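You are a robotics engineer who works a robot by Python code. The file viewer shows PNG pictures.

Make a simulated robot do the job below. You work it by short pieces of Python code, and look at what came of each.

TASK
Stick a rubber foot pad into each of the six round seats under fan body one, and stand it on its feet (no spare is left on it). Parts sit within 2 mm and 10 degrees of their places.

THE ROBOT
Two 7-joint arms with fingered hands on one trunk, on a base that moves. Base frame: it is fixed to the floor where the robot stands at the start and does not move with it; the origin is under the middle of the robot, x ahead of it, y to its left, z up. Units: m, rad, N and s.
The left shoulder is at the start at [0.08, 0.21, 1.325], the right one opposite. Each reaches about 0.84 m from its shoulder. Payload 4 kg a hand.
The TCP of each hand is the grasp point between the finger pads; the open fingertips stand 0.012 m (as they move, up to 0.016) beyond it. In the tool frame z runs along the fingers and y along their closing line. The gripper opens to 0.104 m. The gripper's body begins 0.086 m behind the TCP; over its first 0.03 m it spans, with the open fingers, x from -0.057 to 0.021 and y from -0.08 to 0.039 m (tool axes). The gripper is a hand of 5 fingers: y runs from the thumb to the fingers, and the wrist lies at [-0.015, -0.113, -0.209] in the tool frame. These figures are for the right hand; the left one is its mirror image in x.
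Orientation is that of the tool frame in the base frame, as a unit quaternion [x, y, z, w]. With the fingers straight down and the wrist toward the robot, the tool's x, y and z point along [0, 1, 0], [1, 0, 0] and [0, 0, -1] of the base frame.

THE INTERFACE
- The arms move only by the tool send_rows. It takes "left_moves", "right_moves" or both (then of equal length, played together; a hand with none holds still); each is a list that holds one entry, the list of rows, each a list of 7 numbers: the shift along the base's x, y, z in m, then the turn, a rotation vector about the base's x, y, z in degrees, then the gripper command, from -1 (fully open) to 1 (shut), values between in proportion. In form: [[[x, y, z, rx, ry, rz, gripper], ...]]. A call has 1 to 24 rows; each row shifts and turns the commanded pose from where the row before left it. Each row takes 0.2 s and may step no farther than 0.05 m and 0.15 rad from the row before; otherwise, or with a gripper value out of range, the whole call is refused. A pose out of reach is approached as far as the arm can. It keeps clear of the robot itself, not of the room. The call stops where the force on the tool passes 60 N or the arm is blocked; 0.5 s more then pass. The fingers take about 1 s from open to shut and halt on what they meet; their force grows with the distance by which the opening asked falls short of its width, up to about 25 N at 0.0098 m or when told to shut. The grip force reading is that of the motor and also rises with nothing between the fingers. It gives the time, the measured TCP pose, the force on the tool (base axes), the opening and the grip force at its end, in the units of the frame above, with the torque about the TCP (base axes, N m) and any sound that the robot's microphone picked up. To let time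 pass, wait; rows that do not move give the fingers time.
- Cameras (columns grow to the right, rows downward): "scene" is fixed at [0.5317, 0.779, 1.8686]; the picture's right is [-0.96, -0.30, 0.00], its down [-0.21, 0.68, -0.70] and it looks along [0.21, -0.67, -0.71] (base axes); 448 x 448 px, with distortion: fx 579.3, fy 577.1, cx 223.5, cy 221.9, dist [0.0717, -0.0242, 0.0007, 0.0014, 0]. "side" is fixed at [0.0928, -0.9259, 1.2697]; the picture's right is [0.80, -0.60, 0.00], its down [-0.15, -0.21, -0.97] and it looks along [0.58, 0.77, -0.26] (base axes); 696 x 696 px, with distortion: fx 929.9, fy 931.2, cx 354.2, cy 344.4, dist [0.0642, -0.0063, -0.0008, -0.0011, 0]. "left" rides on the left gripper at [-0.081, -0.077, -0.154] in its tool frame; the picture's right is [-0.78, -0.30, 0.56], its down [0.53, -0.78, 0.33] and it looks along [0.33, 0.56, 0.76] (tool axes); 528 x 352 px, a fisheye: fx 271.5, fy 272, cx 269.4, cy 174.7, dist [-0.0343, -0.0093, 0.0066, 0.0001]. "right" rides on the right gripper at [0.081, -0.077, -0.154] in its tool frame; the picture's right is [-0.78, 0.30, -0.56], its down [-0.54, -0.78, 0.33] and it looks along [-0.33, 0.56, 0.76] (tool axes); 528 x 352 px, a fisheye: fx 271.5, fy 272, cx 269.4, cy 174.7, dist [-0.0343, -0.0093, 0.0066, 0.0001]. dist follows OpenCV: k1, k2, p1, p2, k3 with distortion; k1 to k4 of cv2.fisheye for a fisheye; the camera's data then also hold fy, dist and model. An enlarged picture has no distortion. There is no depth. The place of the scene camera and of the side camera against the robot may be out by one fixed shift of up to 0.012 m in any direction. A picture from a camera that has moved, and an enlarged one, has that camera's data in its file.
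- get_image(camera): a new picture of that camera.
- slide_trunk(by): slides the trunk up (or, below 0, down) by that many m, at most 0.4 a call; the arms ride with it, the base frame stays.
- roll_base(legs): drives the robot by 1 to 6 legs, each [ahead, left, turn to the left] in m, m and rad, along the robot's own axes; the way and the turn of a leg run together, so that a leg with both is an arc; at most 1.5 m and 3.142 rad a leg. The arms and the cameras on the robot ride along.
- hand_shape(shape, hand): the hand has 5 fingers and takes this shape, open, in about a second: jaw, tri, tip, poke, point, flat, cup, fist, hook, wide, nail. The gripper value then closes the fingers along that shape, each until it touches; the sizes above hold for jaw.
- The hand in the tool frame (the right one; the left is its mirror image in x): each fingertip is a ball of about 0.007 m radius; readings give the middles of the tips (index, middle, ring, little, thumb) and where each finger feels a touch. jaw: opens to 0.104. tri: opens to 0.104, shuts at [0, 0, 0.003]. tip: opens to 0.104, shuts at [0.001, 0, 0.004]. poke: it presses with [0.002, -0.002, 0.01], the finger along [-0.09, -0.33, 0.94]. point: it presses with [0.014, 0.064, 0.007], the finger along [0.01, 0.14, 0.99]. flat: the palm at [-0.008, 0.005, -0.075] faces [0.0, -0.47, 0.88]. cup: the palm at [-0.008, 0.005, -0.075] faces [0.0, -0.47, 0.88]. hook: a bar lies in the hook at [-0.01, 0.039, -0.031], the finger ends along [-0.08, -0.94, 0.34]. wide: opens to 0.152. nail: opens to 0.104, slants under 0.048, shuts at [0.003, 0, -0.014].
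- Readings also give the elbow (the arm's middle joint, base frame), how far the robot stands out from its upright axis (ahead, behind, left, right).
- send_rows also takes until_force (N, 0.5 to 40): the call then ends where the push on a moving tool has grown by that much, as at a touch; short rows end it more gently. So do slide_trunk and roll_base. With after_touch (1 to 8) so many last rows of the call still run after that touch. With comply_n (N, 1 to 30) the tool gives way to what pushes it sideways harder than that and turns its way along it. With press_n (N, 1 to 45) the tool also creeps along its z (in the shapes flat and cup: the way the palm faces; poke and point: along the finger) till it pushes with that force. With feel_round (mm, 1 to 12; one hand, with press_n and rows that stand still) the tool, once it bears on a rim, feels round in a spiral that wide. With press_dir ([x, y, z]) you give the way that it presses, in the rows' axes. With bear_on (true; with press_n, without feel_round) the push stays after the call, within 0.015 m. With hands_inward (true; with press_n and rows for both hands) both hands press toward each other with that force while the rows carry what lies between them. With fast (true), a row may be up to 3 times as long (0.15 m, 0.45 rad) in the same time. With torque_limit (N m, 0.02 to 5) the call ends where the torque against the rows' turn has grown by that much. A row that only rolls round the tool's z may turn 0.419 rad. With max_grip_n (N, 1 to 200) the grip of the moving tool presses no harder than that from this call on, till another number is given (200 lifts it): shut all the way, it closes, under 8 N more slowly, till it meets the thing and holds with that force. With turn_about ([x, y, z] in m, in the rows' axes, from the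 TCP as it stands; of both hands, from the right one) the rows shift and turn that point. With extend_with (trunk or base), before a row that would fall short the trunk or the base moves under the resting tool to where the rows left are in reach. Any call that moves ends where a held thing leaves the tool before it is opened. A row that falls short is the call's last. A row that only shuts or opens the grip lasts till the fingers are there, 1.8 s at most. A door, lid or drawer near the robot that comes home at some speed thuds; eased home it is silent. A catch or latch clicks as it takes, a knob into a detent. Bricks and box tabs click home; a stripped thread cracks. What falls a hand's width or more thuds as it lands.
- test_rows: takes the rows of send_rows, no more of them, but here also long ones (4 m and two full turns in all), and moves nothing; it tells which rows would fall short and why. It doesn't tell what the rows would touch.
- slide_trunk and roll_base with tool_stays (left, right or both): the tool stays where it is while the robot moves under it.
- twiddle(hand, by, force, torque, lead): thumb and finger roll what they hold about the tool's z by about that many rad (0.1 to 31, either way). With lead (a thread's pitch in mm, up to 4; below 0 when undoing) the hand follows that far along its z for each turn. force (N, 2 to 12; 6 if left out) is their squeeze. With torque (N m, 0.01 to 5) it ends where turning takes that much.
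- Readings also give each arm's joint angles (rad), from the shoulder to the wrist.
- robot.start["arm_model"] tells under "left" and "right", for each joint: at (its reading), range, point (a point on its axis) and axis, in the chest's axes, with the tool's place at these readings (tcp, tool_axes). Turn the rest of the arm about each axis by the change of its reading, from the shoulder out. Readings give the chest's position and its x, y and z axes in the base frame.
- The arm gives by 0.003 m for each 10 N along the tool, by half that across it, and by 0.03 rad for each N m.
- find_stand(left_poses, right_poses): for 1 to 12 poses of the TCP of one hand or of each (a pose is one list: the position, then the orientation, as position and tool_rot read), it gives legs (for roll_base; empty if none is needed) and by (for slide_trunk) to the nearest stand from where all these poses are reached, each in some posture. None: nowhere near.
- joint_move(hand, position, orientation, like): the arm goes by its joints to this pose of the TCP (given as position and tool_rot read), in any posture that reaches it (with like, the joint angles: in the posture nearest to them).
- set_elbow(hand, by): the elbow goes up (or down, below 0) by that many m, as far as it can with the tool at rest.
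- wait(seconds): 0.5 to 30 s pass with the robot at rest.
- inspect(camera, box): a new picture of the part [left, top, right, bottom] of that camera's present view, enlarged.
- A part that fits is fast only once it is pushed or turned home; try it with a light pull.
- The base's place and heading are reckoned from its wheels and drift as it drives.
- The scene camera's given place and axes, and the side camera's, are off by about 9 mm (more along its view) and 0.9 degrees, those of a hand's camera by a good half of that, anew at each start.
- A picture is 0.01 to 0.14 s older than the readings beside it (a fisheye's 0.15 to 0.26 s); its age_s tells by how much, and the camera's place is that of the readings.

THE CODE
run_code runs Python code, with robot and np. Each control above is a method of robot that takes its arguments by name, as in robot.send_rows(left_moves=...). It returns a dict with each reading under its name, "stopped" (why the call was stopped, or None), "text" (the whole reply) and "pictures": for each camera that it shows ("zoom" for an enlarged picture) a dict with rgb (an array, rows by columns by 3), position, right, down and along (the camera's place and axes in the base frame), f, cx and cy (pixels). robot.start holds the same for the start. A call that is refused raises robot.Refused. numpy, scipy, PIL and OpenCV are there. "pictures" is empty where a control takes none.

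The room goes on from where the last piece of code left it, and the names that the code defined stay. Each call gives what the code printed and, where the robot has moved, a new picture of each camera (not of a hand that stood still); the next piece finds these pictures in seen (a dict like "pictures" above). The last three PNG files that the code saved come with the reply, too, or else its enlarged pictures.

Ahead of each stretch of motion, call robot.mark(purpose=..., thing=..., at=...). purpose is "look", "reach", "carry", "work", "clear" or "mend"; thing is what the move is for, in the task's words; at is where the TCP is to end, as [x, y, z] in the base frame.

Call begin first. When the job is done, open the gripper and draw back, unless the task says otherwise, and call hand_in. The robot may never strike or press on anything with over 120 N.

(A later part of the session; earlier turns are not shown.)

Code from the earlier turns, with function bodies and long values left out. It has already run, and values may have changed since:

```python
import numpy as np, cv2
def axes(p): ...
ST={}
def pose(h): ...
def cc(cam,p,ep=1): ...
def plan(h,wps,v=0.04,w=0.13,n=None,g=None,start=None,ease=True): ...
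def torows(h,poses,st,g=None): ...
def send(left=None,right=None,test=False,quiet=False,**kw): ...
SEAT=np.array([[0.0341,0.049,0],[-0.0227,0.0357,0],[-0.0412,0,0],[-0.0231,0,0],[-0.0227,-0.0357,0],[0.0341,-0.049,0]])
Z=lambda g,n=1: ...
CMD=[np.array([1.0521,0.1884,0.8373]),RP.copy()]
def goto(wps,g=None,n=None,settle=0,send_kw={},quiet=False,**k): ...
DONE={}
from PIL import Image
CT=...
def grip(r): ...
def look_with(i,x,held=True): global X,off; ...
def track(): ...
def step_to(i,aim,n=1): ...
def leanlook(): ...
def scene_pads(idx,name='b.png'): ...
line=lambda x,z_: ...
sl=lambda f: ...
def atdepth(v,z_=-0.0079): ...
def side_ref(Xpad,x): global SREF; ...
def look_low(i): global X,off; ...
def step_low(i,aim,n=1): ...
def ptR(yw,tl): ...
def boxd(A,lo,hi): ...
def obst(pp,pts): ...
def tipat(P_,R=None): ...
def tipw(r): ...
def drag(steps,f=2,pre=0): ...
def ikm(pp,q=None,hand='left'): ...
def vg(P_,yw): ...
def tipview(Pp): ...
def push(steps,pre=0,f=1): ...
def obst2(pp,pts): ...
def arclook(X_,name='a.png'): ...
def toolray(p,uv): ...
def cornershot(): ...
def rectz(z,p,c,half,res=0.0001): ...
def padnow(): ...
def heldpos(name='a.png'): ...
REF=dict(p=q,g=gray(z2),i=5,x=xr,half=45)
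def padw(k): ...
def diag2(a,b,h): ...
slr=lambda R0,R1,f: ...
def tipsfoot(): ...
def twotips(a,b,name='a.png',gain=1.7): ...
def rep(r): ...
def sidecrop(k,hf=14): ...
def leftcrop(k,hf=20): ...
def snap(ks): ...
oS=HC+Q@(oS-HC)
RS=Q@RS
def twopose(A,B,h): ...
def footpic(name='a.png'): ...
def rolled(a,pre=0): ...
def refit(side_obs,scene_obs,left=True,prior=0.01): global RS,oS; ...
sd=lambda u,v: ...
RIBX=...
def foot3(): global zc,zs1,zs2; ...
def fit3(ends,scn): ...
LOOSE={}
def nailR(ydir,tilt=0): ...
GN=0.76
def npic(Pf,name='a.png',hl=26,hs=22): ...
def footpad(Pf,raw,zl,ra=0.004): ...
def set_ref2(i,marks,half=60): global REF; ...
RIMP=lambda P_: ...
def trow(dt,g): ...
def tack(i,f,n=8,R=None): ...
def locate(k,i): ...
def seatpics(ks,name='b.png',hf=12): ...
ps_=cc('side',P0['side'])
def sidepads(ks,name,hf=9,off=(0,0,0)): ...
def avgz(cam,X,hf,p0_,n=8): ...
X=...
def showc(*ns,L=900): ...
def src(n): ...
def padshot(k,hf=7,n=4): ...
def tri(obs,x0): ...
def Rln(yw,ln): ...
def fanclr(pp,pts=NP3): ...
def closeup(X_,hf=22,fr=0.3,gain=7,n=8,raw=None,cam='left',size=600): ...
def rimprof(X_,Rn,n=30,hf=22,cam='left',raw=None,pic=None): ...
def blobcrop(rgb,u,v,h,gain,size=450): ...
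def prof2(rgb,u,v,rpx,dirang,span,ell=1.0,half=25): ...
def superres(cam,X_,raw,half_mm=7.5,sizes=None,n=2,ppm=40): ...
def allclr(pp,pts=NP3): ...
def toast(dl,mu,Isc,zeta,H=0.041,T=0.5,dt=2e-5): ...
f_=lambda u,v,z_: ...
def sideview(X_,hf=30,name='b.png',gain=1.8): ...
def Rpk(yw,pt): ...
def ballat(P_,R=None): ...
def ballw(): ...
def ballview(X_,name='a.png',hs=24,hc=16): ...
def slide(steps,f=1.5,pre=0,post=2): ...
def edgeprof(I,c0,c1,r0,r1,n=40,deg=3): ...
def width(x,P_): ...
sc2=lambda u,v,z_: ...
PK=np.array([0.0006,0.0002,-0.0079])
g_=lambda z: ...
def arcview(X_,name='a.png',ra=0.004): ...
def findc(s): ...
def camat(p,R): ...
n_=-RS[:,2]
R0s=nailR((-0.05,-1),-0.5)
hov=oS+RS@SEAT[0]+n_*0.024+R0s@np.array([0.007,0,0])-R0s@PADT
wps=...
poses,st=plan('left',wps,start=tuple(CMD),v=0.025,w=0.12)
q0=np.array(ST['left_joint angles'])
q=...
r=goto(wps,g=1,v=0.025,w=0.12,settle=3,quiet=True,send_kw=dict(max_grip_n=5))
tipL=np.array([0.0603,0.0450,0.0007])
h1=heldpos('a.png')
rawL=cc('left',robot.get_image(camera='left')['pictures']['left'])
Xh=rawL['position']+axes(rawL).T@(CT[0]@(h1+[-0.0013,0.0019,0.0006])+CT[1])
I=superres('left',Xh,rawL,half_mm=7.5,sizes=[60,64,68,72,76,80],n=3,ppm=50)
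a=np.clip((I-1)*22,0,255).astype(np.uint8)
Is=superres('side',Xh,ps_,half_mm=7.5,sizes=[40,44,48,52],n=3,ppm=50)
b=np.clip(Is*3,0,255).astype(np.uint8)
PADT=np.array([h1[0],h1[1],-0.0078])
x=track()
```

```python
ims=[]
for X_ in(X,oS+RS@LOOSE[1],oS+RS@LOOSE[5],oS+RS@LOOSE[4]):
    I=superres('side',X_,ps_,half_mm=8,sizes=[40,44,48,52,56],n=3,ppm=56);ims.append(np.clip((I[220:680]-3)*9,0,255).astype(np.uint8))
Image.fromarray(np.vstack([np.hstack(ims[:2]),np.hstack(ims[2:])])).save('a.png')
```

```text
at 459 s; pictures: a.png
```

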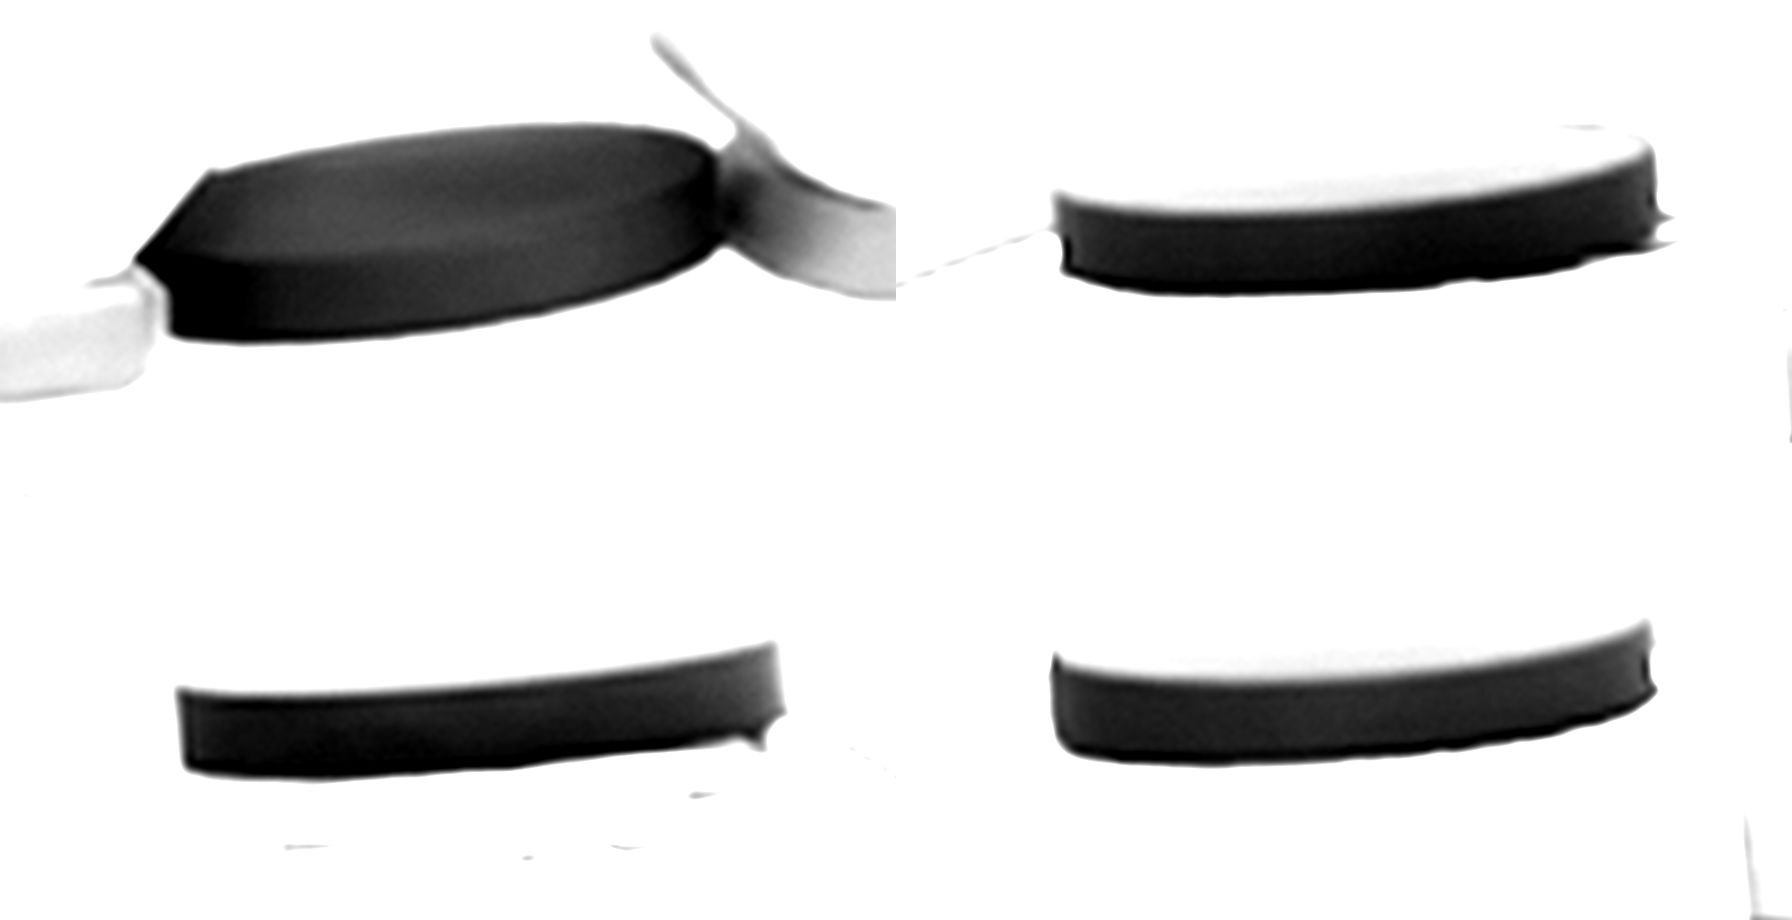

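```python
land=step_to(0,(0.0002,0,-0.006),n=3)
```

```text
step mm [ 7.3  1.  16.9]
F [0.42, -0.04, 0.05] 0.0059 3.2
mark 0.79 [1.68 1.56]; mark 0.86 [1.68 1.56]; cam [1.  0.5 0.6] [-0.1  0.   0.  -0.1]
pad rel. seat 0 mm (foot axes) [ 0.15 -0.39 -5.76] tilt 4.3 score 1.26
would land [-1.4 -0.1]
at 460 s; pictures: scene, left, side, a.png
```

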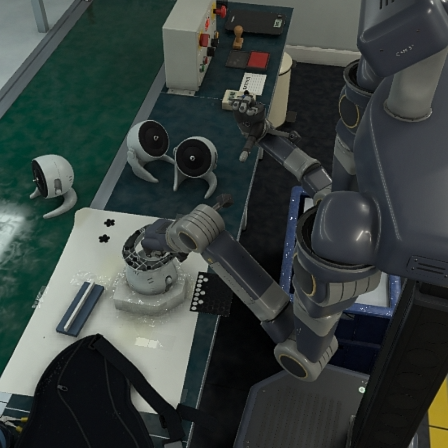

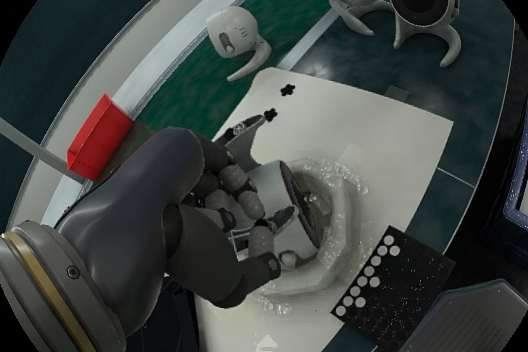

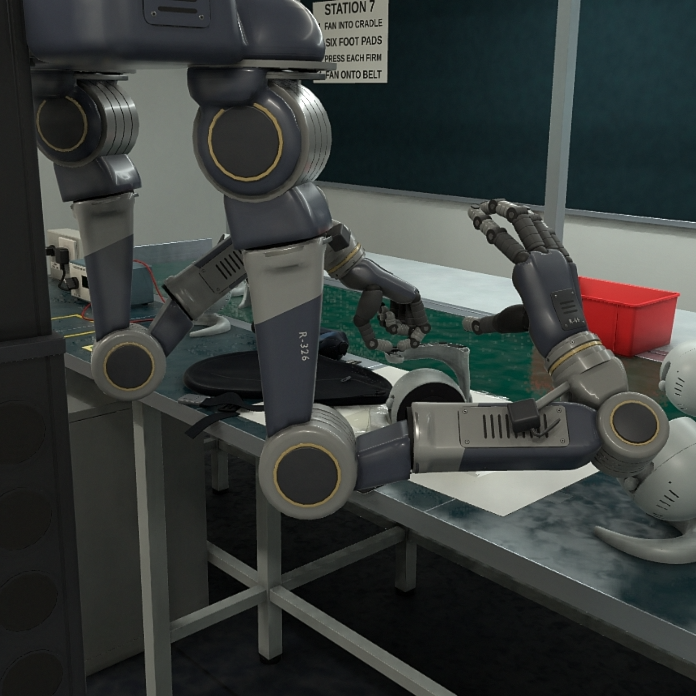

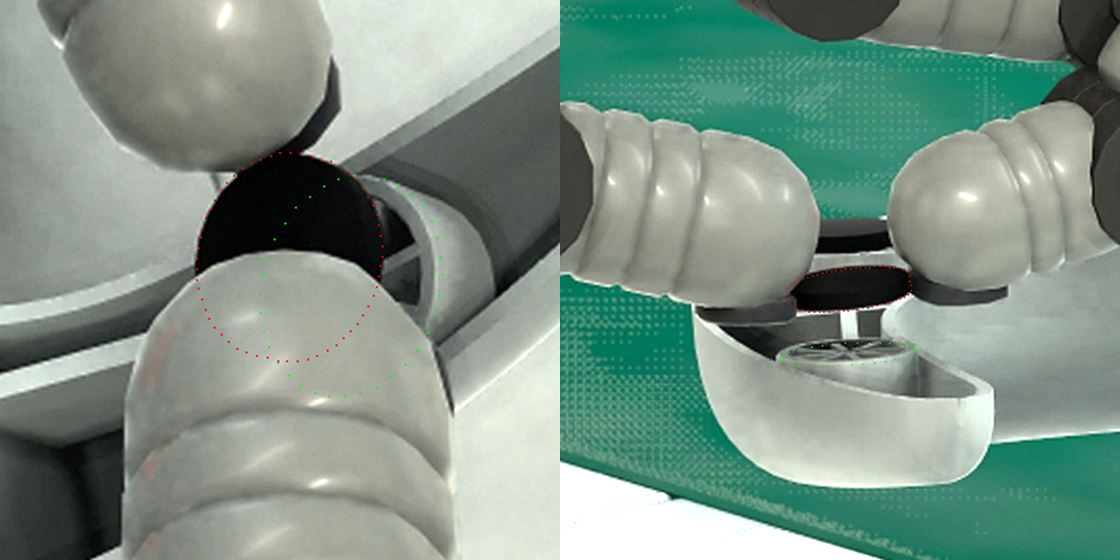

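```python
land=step_to(0,(0.0002,0.0001,-0.0024),n=2)
```

```text
step mm [0.  0.4 3.4]
F [-0.17, 0.06, 0.01] 0.0059 3.0
mark 0.79 [0.6 0. ]; mark 0.87 [0.6 0. ]; cam [0.1 0.4 0.1] [-0.  0.  0. -0.]
pad rel. seat 0 mm (foot axes) [-0.62 -0.01 -1.6 ] tilt 6.2 score 1.2
would land [-0.9  0. ]
at 461 s; pictures: scene, left, side, a.png
```

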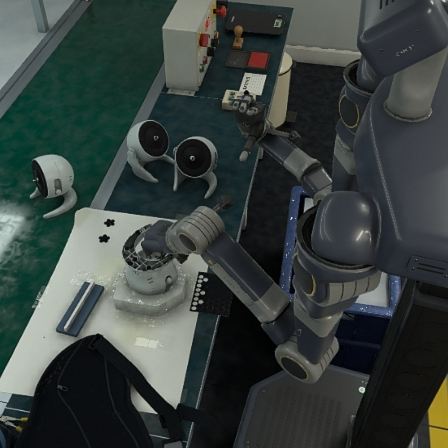

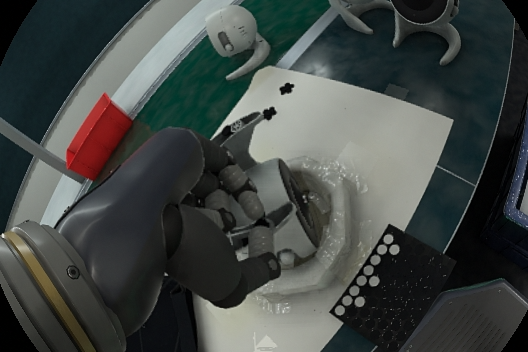

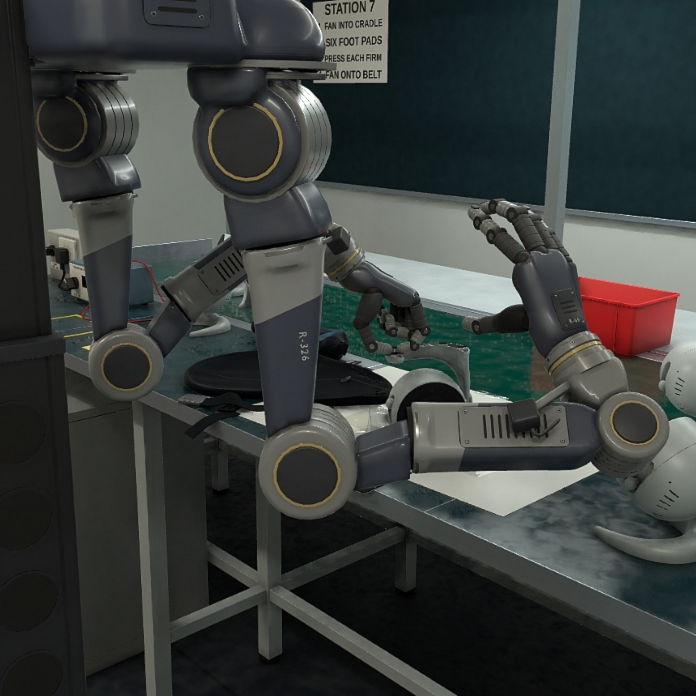

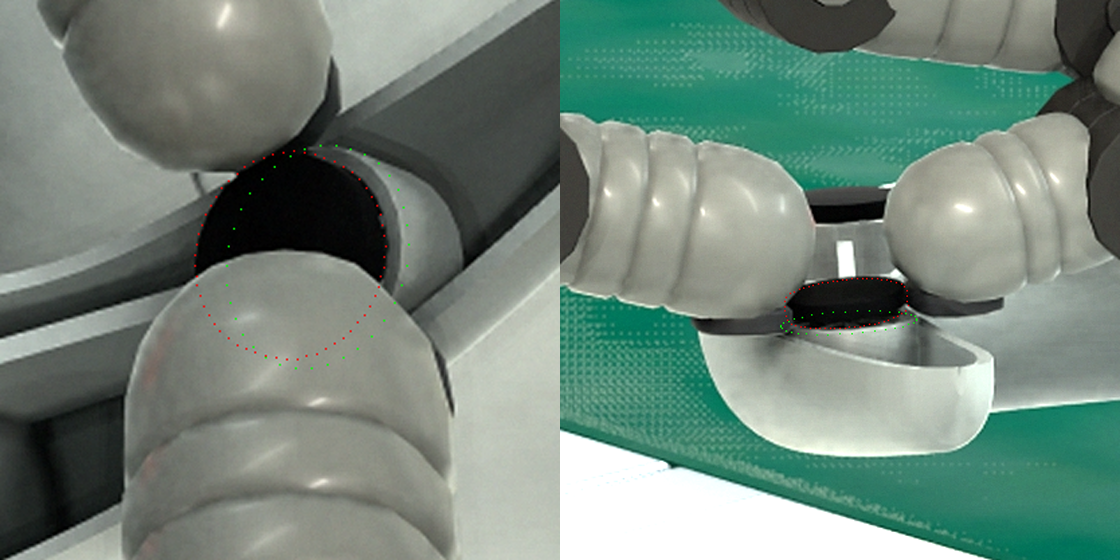

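```python
r=send(left=Z(0.65,3),quiet=True);grip(r);look_with(0,track(),held=False)
```

```text
None 0.0185 0.0 None [0.7, 0.8, 0.1] [-0.0029, 0.0172, -0.0137] [-0.0018, -0.0168, -0.0153] [0.8654 0.0222 0.9149]
mark 0.8 [0.96 0.12]; mark 0.87 [0.96 0.12]; cam [0.2 0.5 0.1] [-0.  0.  0. -0.]
pad rel. seat 0 mm (foot axes) [-0.84  0.03 -1.03] tilt 1.4 score 1.73
at 463 s; pictures: scene, left, side, b.png
```

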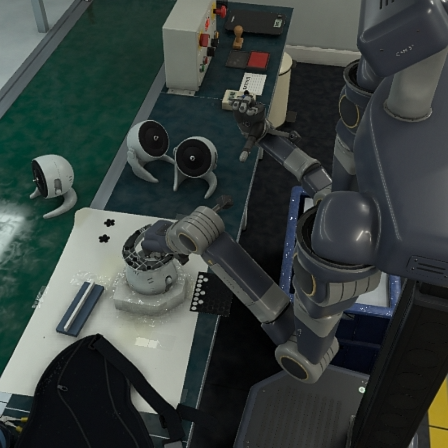

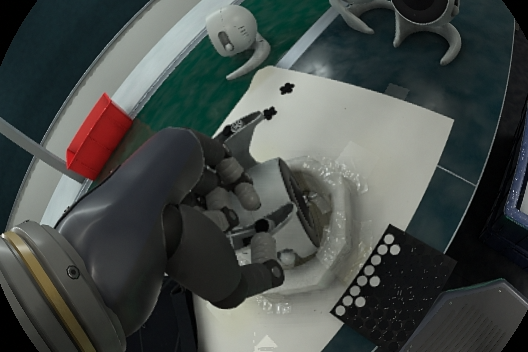

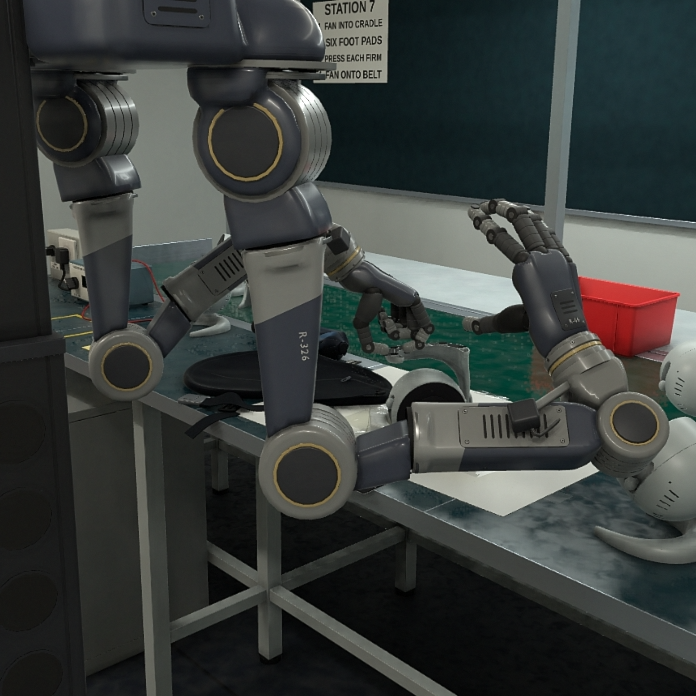

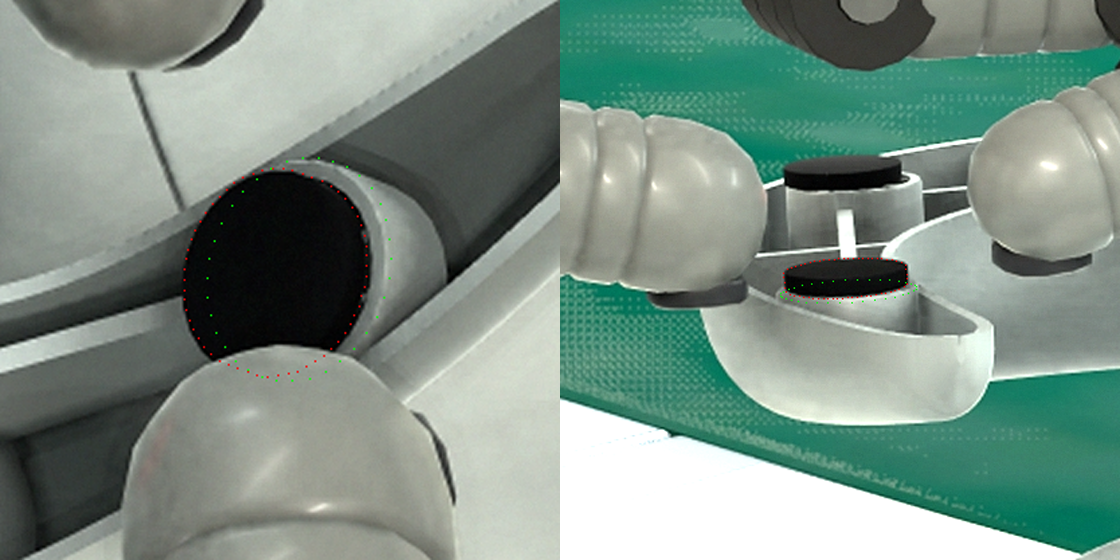

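```python
DONE[0]=np.array([-0.00084,0.0,-0.001]);LOOSE[0]=SEAT[0]+DONE[0]
ims=[];II=[]
for X_ in(oS+RS@LOOSE[0],oS+RS@LOOSE[1],oS+RS@LOOSE[5],oS+RS@LOOSE[4]):
    I=superres('side',X_,ps_,half_mm=8,sizes=[40,44,48,52,56],n=3,ppm=56);II.append(I);ims.append(np.clip((I[220:680]-3)*5,0,255).astype(np.uint8))
Image.fromarray(np.vstack([np.hstack(ims[:2]),np.hstack(ims[2:])])).save('a.png')
rawL=cc('left',robot.get_image(camera='left')['pictures']['left'])
I=superres('left',oS+RS@LOOSE[0],rawL,half_mm=8.5,sizes=[60,64,68,72,76,80],n=3,ppm=50)
Image.fromarray(np.clip((I-1)*20,0,255).astype(np.uint8)).save('b.png')
```

```text
at 463 s; pictures: a.png, b.png
```

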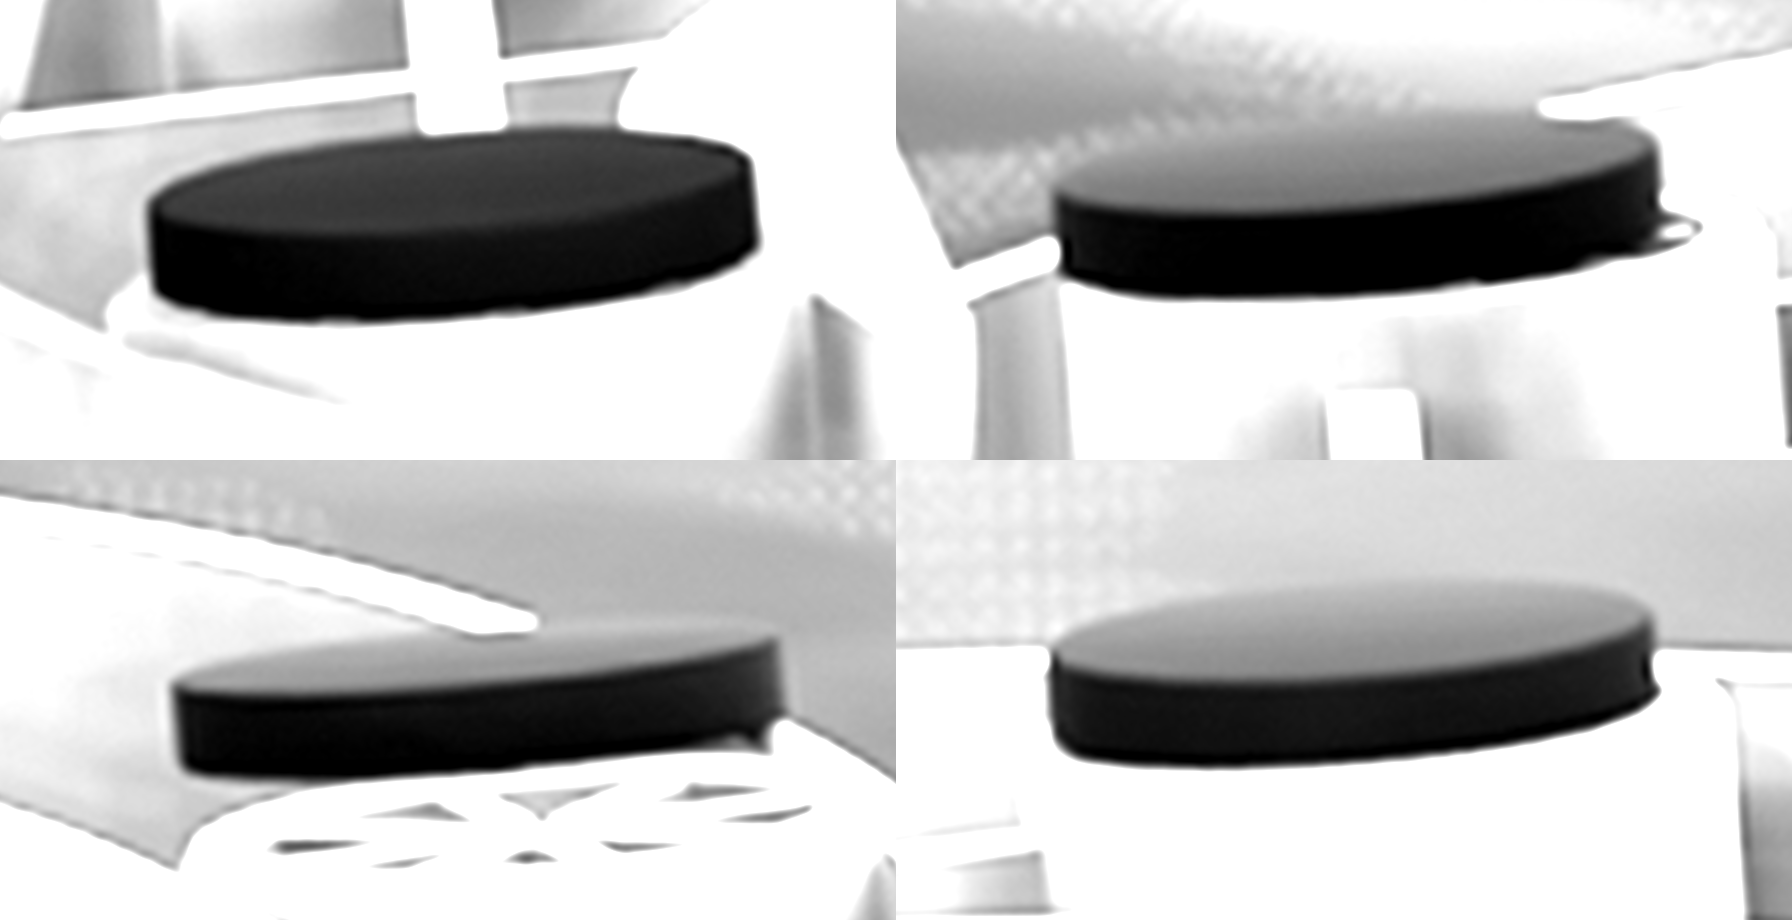

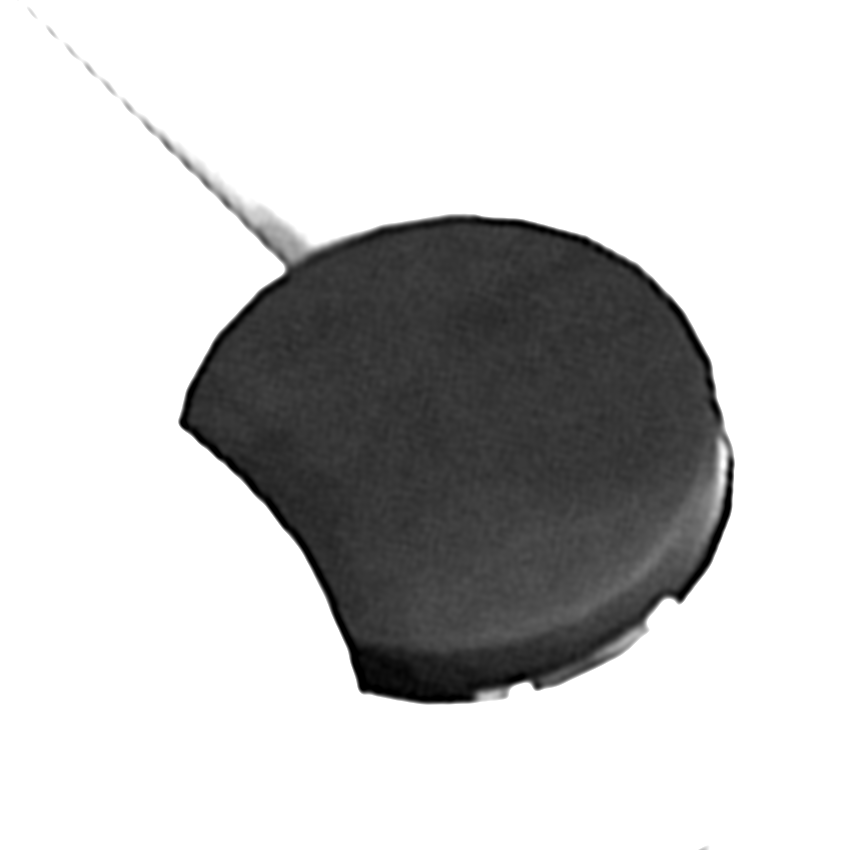

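```python
b0=sidepads([0,5,3],None,11)
r=tack(0,3.0,n=8);b1=sidepads([0,5,3],None,11);Image.fromarray(np.vstack([b0,b1])).save('a.png');print(r.get('sound'))
```

```text
None F foot [ 0.2  0.4 -1.8] torque tool [ 0.   -0.03 -0.01] open 0.0001 tcp foot [35.3 49.7  6. ]
None
at 467 s; pictures: scene, left, side, a.png
```

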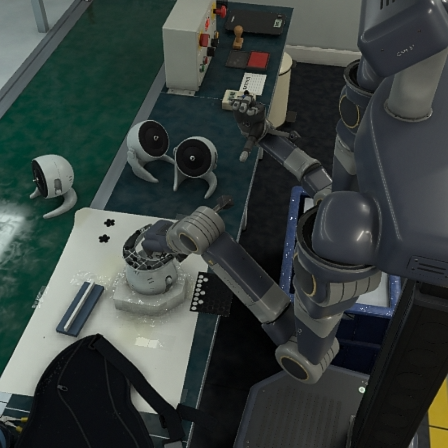

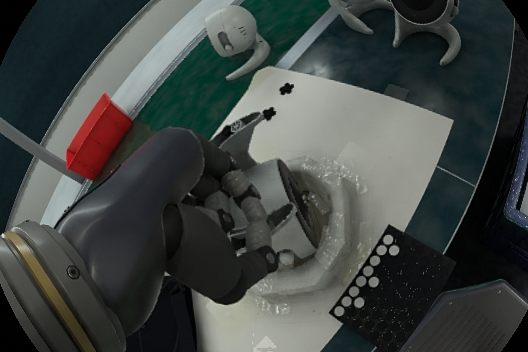

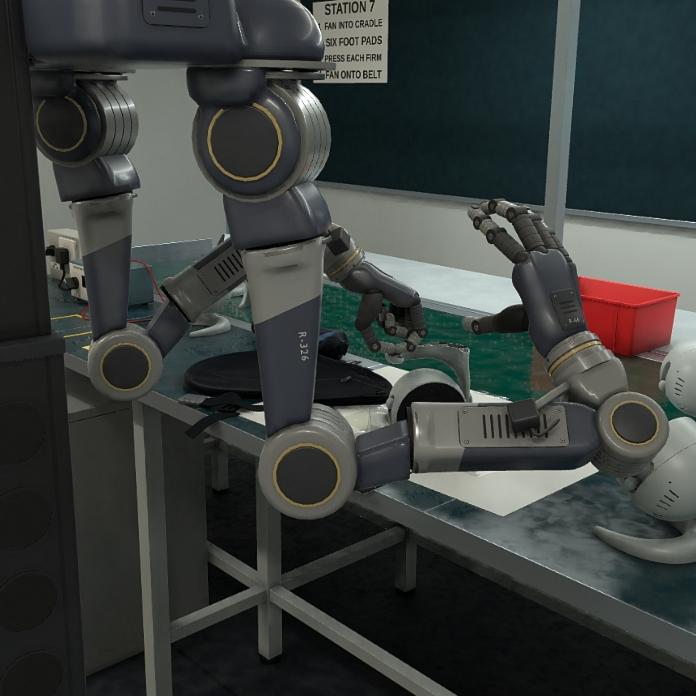

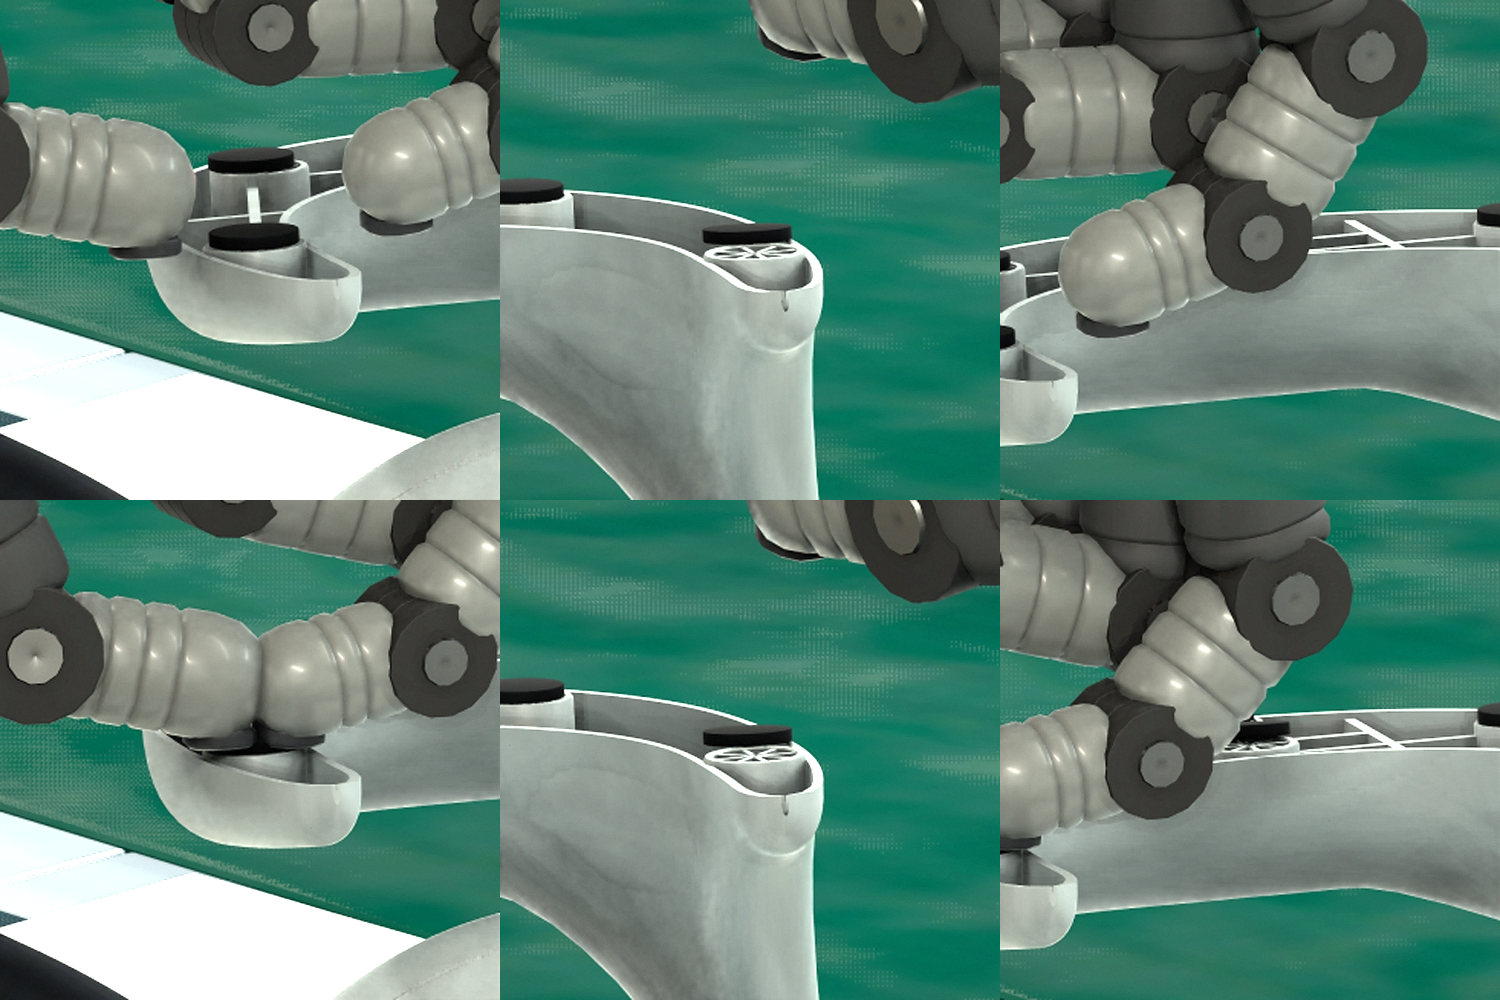

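```python
I=superres('side',oS+RS@LOOSE[0],ps_,half_mm=12,sizes=[40,44,48,52,56],n=2,ppm=56)
Image.fromarray(np.clip((I[300:1000]-3)*2.6,0,255).astype(np.uint8)).save('a.png');print(r['text'][:1200])
```

```text
clock: 467.1
left_position: [0.8639, 0.0215, 0.9156]
left_tool_rot: [0.835, 0.545, -0.035, 0.058]
left_wrist_force: [-1.9, -0.5, 3.7]
left_mean force: [-0.49, 0.23, 1.81]
left_ft_torque: [-0.03, 0.02, 0.01]
left_opening: 0.0001
left_grip_force: 5.1
left_shape: nail
left_fingertips: [[-0.0044, 0.0035, -0.0152], [0.0083, -0.0023, -0.0565], [0.0249, -0.0051, -0.064], [0.0372, -0.0062, -0.0689], [-0.0023, -0.0078, -0.0162]]
left_joint angles: [-0.894, 0.192, 0.534, 2.005, 0.051, -1.471, -0.023]
left_elbow: [0.5383, 0.181, 0.9305]
right_position: [0.7719, -0.2196, 1.0885]
right_tool_rot: [0.0, 0.673, 0.74, 0.018]
right_wrist_force: [-0.4, -0.1, -1.0]
right_mean force: [0.06, -0.06, -0.16]
right_ft_torque: [-0.01, 0.01, 0.0]
right_opening: 0.1084
right_grip_force: 0.0
right_shape: wide
right_fingertips: [[0.0066, 0.0595, 0.002], [-0.011, 0.0625, 0.0021], [-0.0263, 0.0632, -0.0018], [-0.0436, 0.0603, -0.021], [0.0, -0.0623, 0.0005]]
right_joint angles: [0.848, 0.204, -0.215, 1.395, 2.471, -2.009, -1.124]
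right_elbow: [0.5445, -0.2367, 0.9313]
left joints allow a turn about the tool's z of: [3.665, -3.491]
trunk travel left (down, up): [-0.603, 0.237]
robot x, y, heading: [0.4413, 0.0058,
at 467 s; pictures: a.png
```

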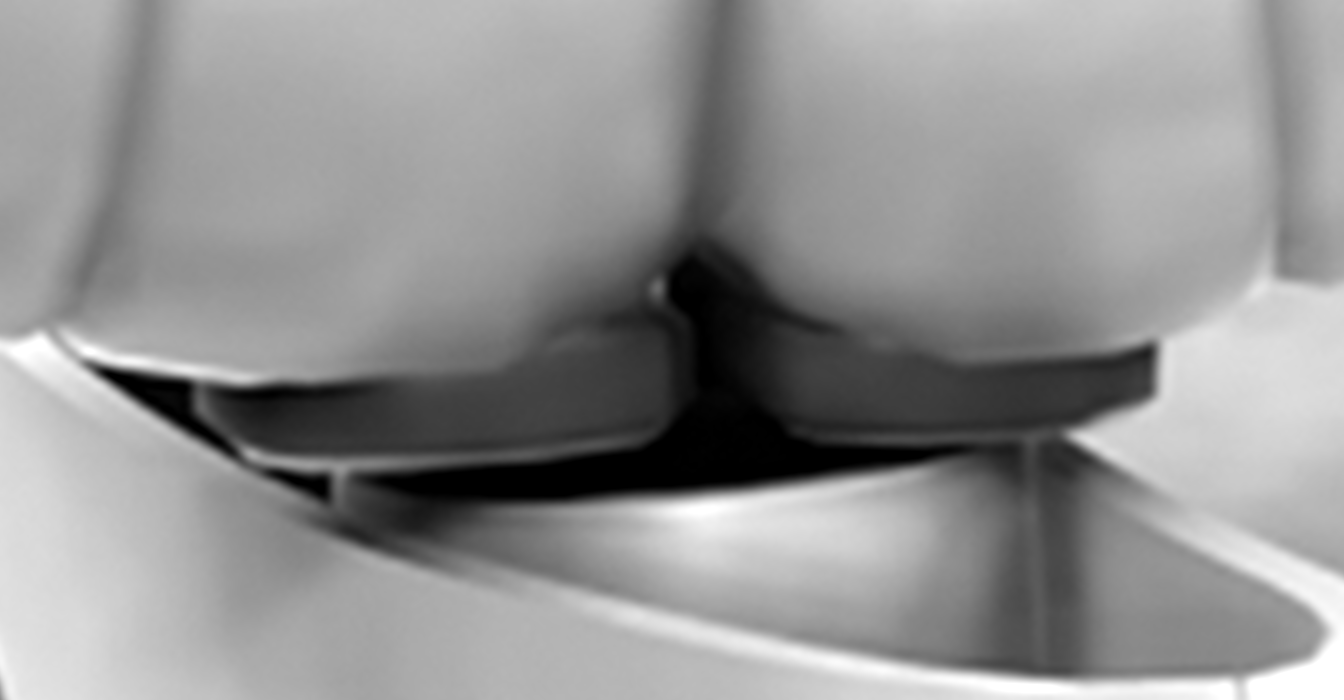

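```python
RN3=nailR((0.0,-1),-0.7);tN=oS+RS@LOOSE[3]-RN3@PK;n_=-RS[:,2];p0,R0=pose('left')[0].copy(),CMD[1];CMD[0]=p0.copy();hv=tN+n_*0.008
q0=np.array(ST['left_joint angles']);chest=np.array(ST['chest position']);print(np.round(ikm((tN,RN3))[:2],3))
poses=[(p0+n_*0.0012,R0),(p0+n_*0.004,R0),(p0+n_*0.009,R0)]+[((p0+n_*0.012)*(1-f)+(hv+n_*0.006)*f,slr(R0,RN3,f)) for f in(0.12,0.4,0.72,0.95)]+[(hv,RN3)]
robot.mark(purpose='mend',thing='rubber foot pad (slid off seat 3)',at=[float(a) for a in tN])
r=send(left=torows('left',poses,tuple(CMD),[1,1,1,1,GN,GN,GN,GN])+Z(GN,3),quiet=True,max_grip_n=5);CMD[0],CMD[1]=poses[-1];rep(r)
raw,zl,zs=npic(LOOSE[3]);v=footpad(LOOSE[3],raw,zl,0.004)
sidepads([0,1,5],'c.png',9)
set_ref2(3,[RIBX['a'],[-0.0135,-0.0178,0.0007]],half=60)
```

```text
[0.    0.545]
None F foot [ 0.1  0.3 -0. ] torque tool [ 0.01  0.01 -0.02] open 0.0131 tcp foot [-30.3  -2.4  -0.5]
score 0.28 shift [0.9 1.5] pad in tool [-1.3 -1.5 -2.3] at nail depth [-4.3 -4.3 -7.9]
seat score 1.5 cam [1.2 0.3 0.8]
at 470 s; pictures: scene, left, side, a.png, c.png, b.png
```

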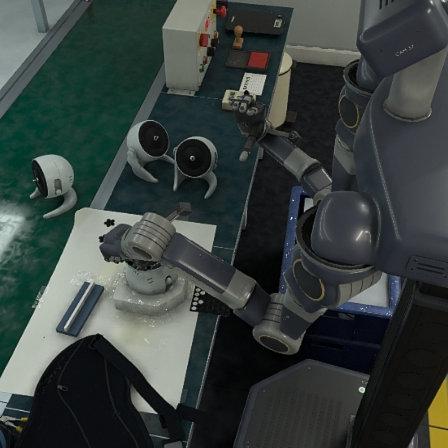

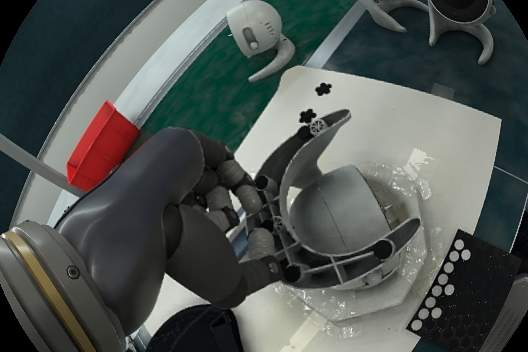

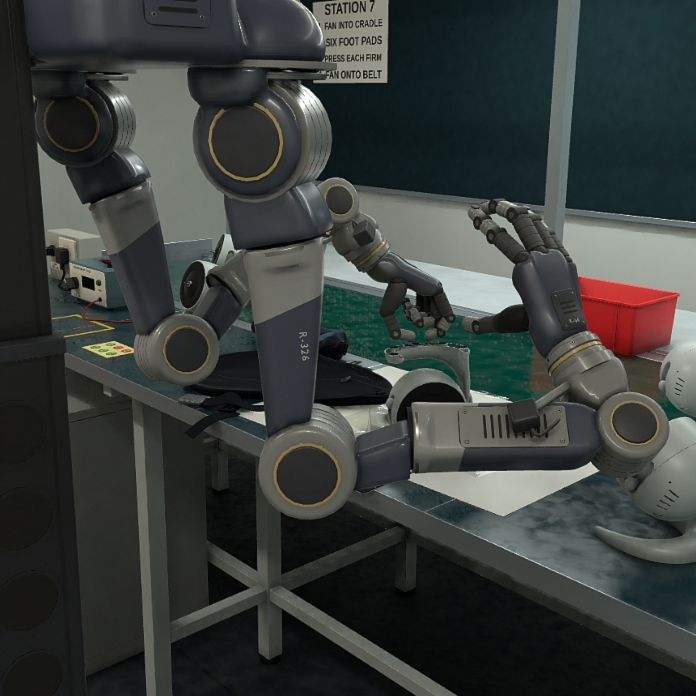

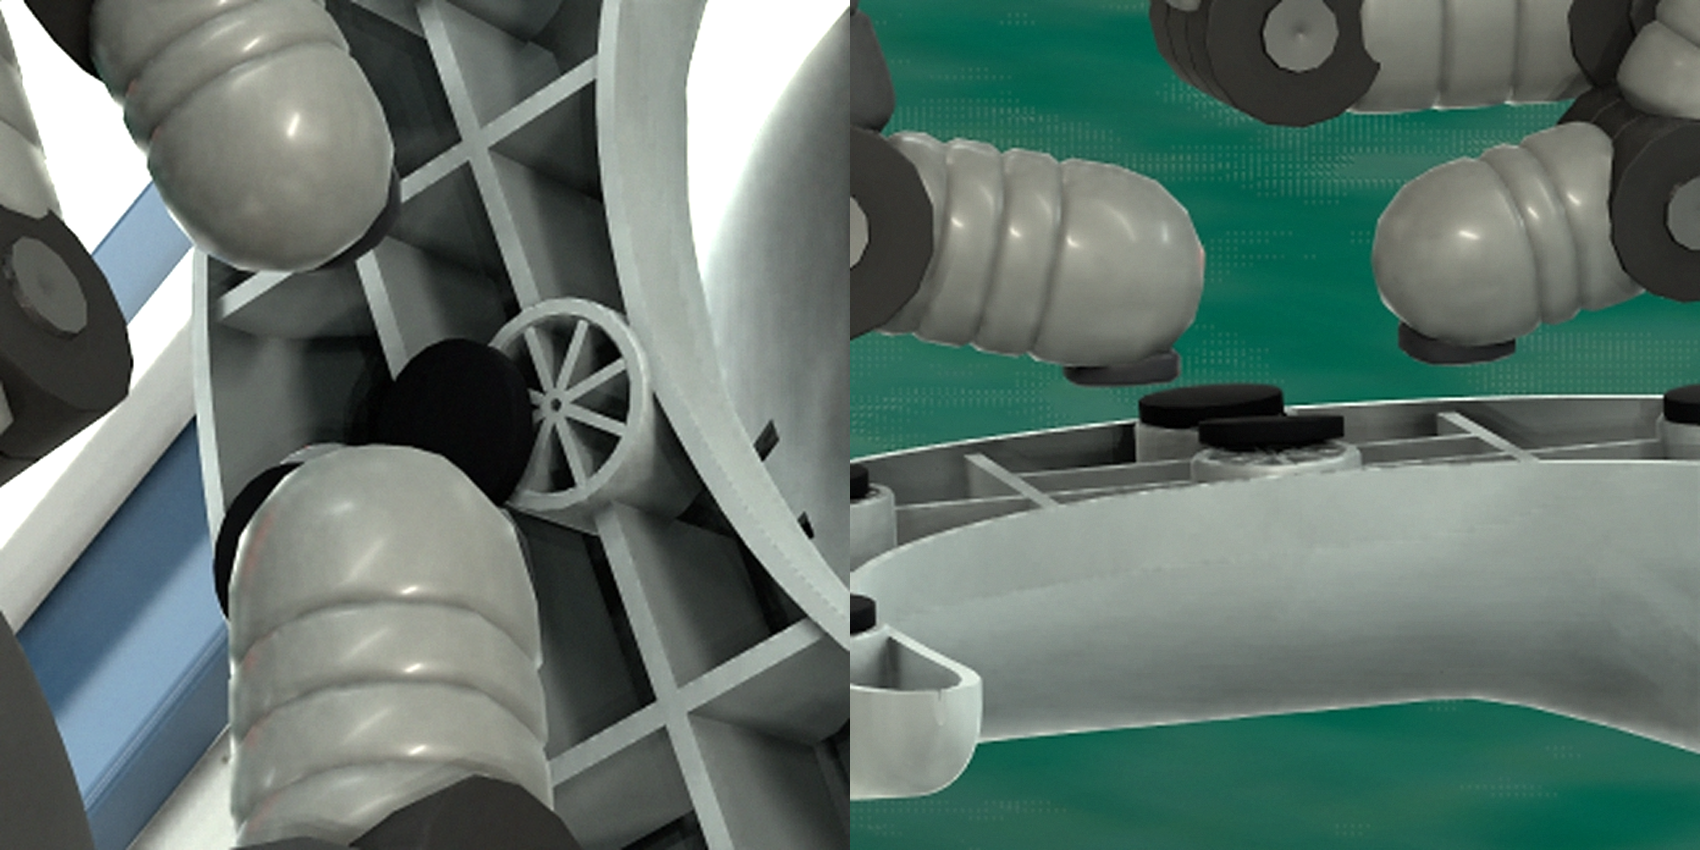

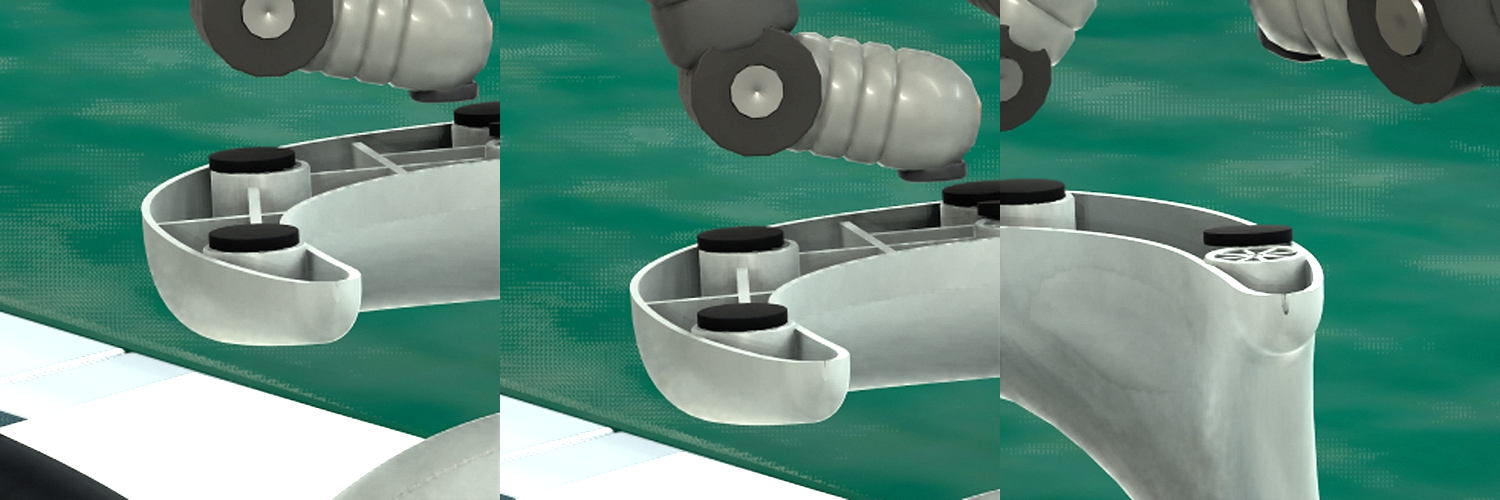

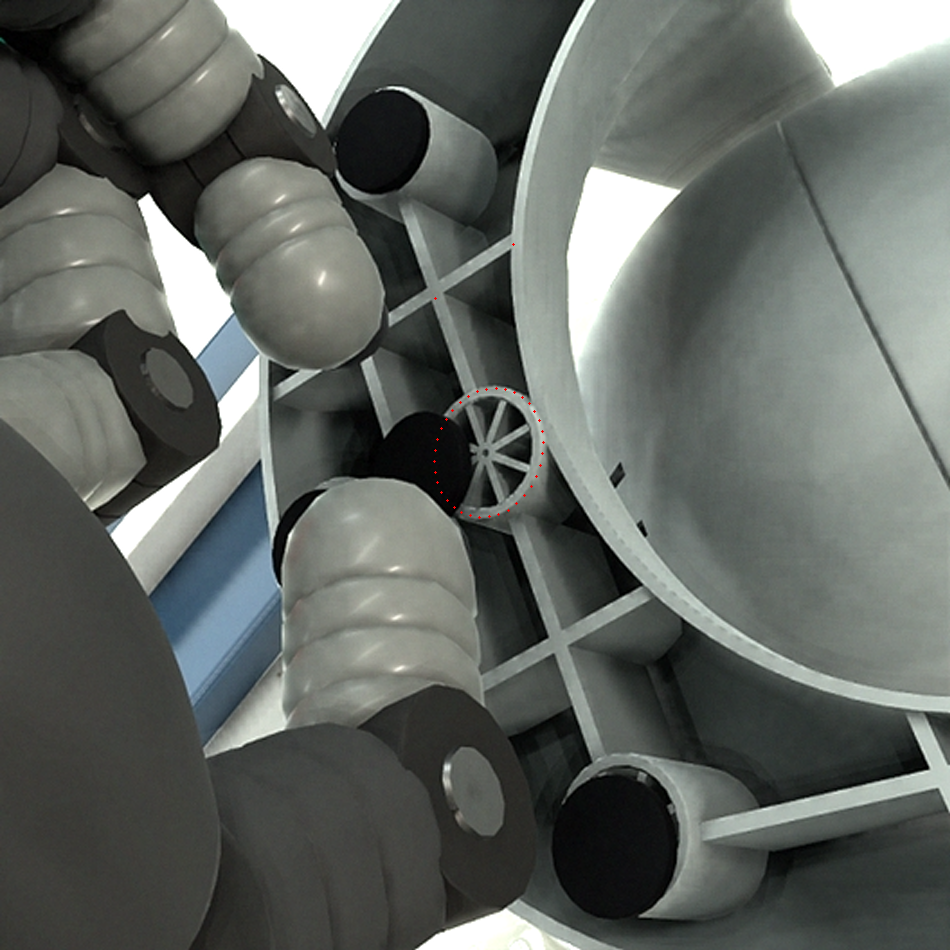

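```python
REF['marks']=[RIBX['a'],np.array([-0.0135,-0.0178,0.0007]),RIBX['b']]
dd_=v[:2]-[0.0005,0.0002]
r=goto([(CMD[0]+RN3@np.r_[dd_,0.003],RN3),(CMD[0]+RN3@np.r_[dd_,0.0052],RN3)],g=GN,n=3,settle=1,quiet=True)
r=send(left=Z(GN,6),press_n=1.8,bear_on=True,quiet=True);rep(r)
raw,zl,zs=npic(LOOSE[3]);v=footpad(LOOSE[3],raw,zl,0.004)
```

```text
None F foot [ 0.2 -0.2 -1.1] torque tool [ 0.02 -0.04 -0.03] open 0.0132 tcp foot [-28.    0.1   7.7]
  touch foot [-22.3 -12.5   0.7]
  touch foot [-26.5  14.5   0.9]
score 0.28 shift [1.1 0. ] pad in tool [ 1.7  0.3 -8.3] at nail depth [ 2.   0.5 -7.9]
at 472 s; pictures: scene, left, side, a.png
```

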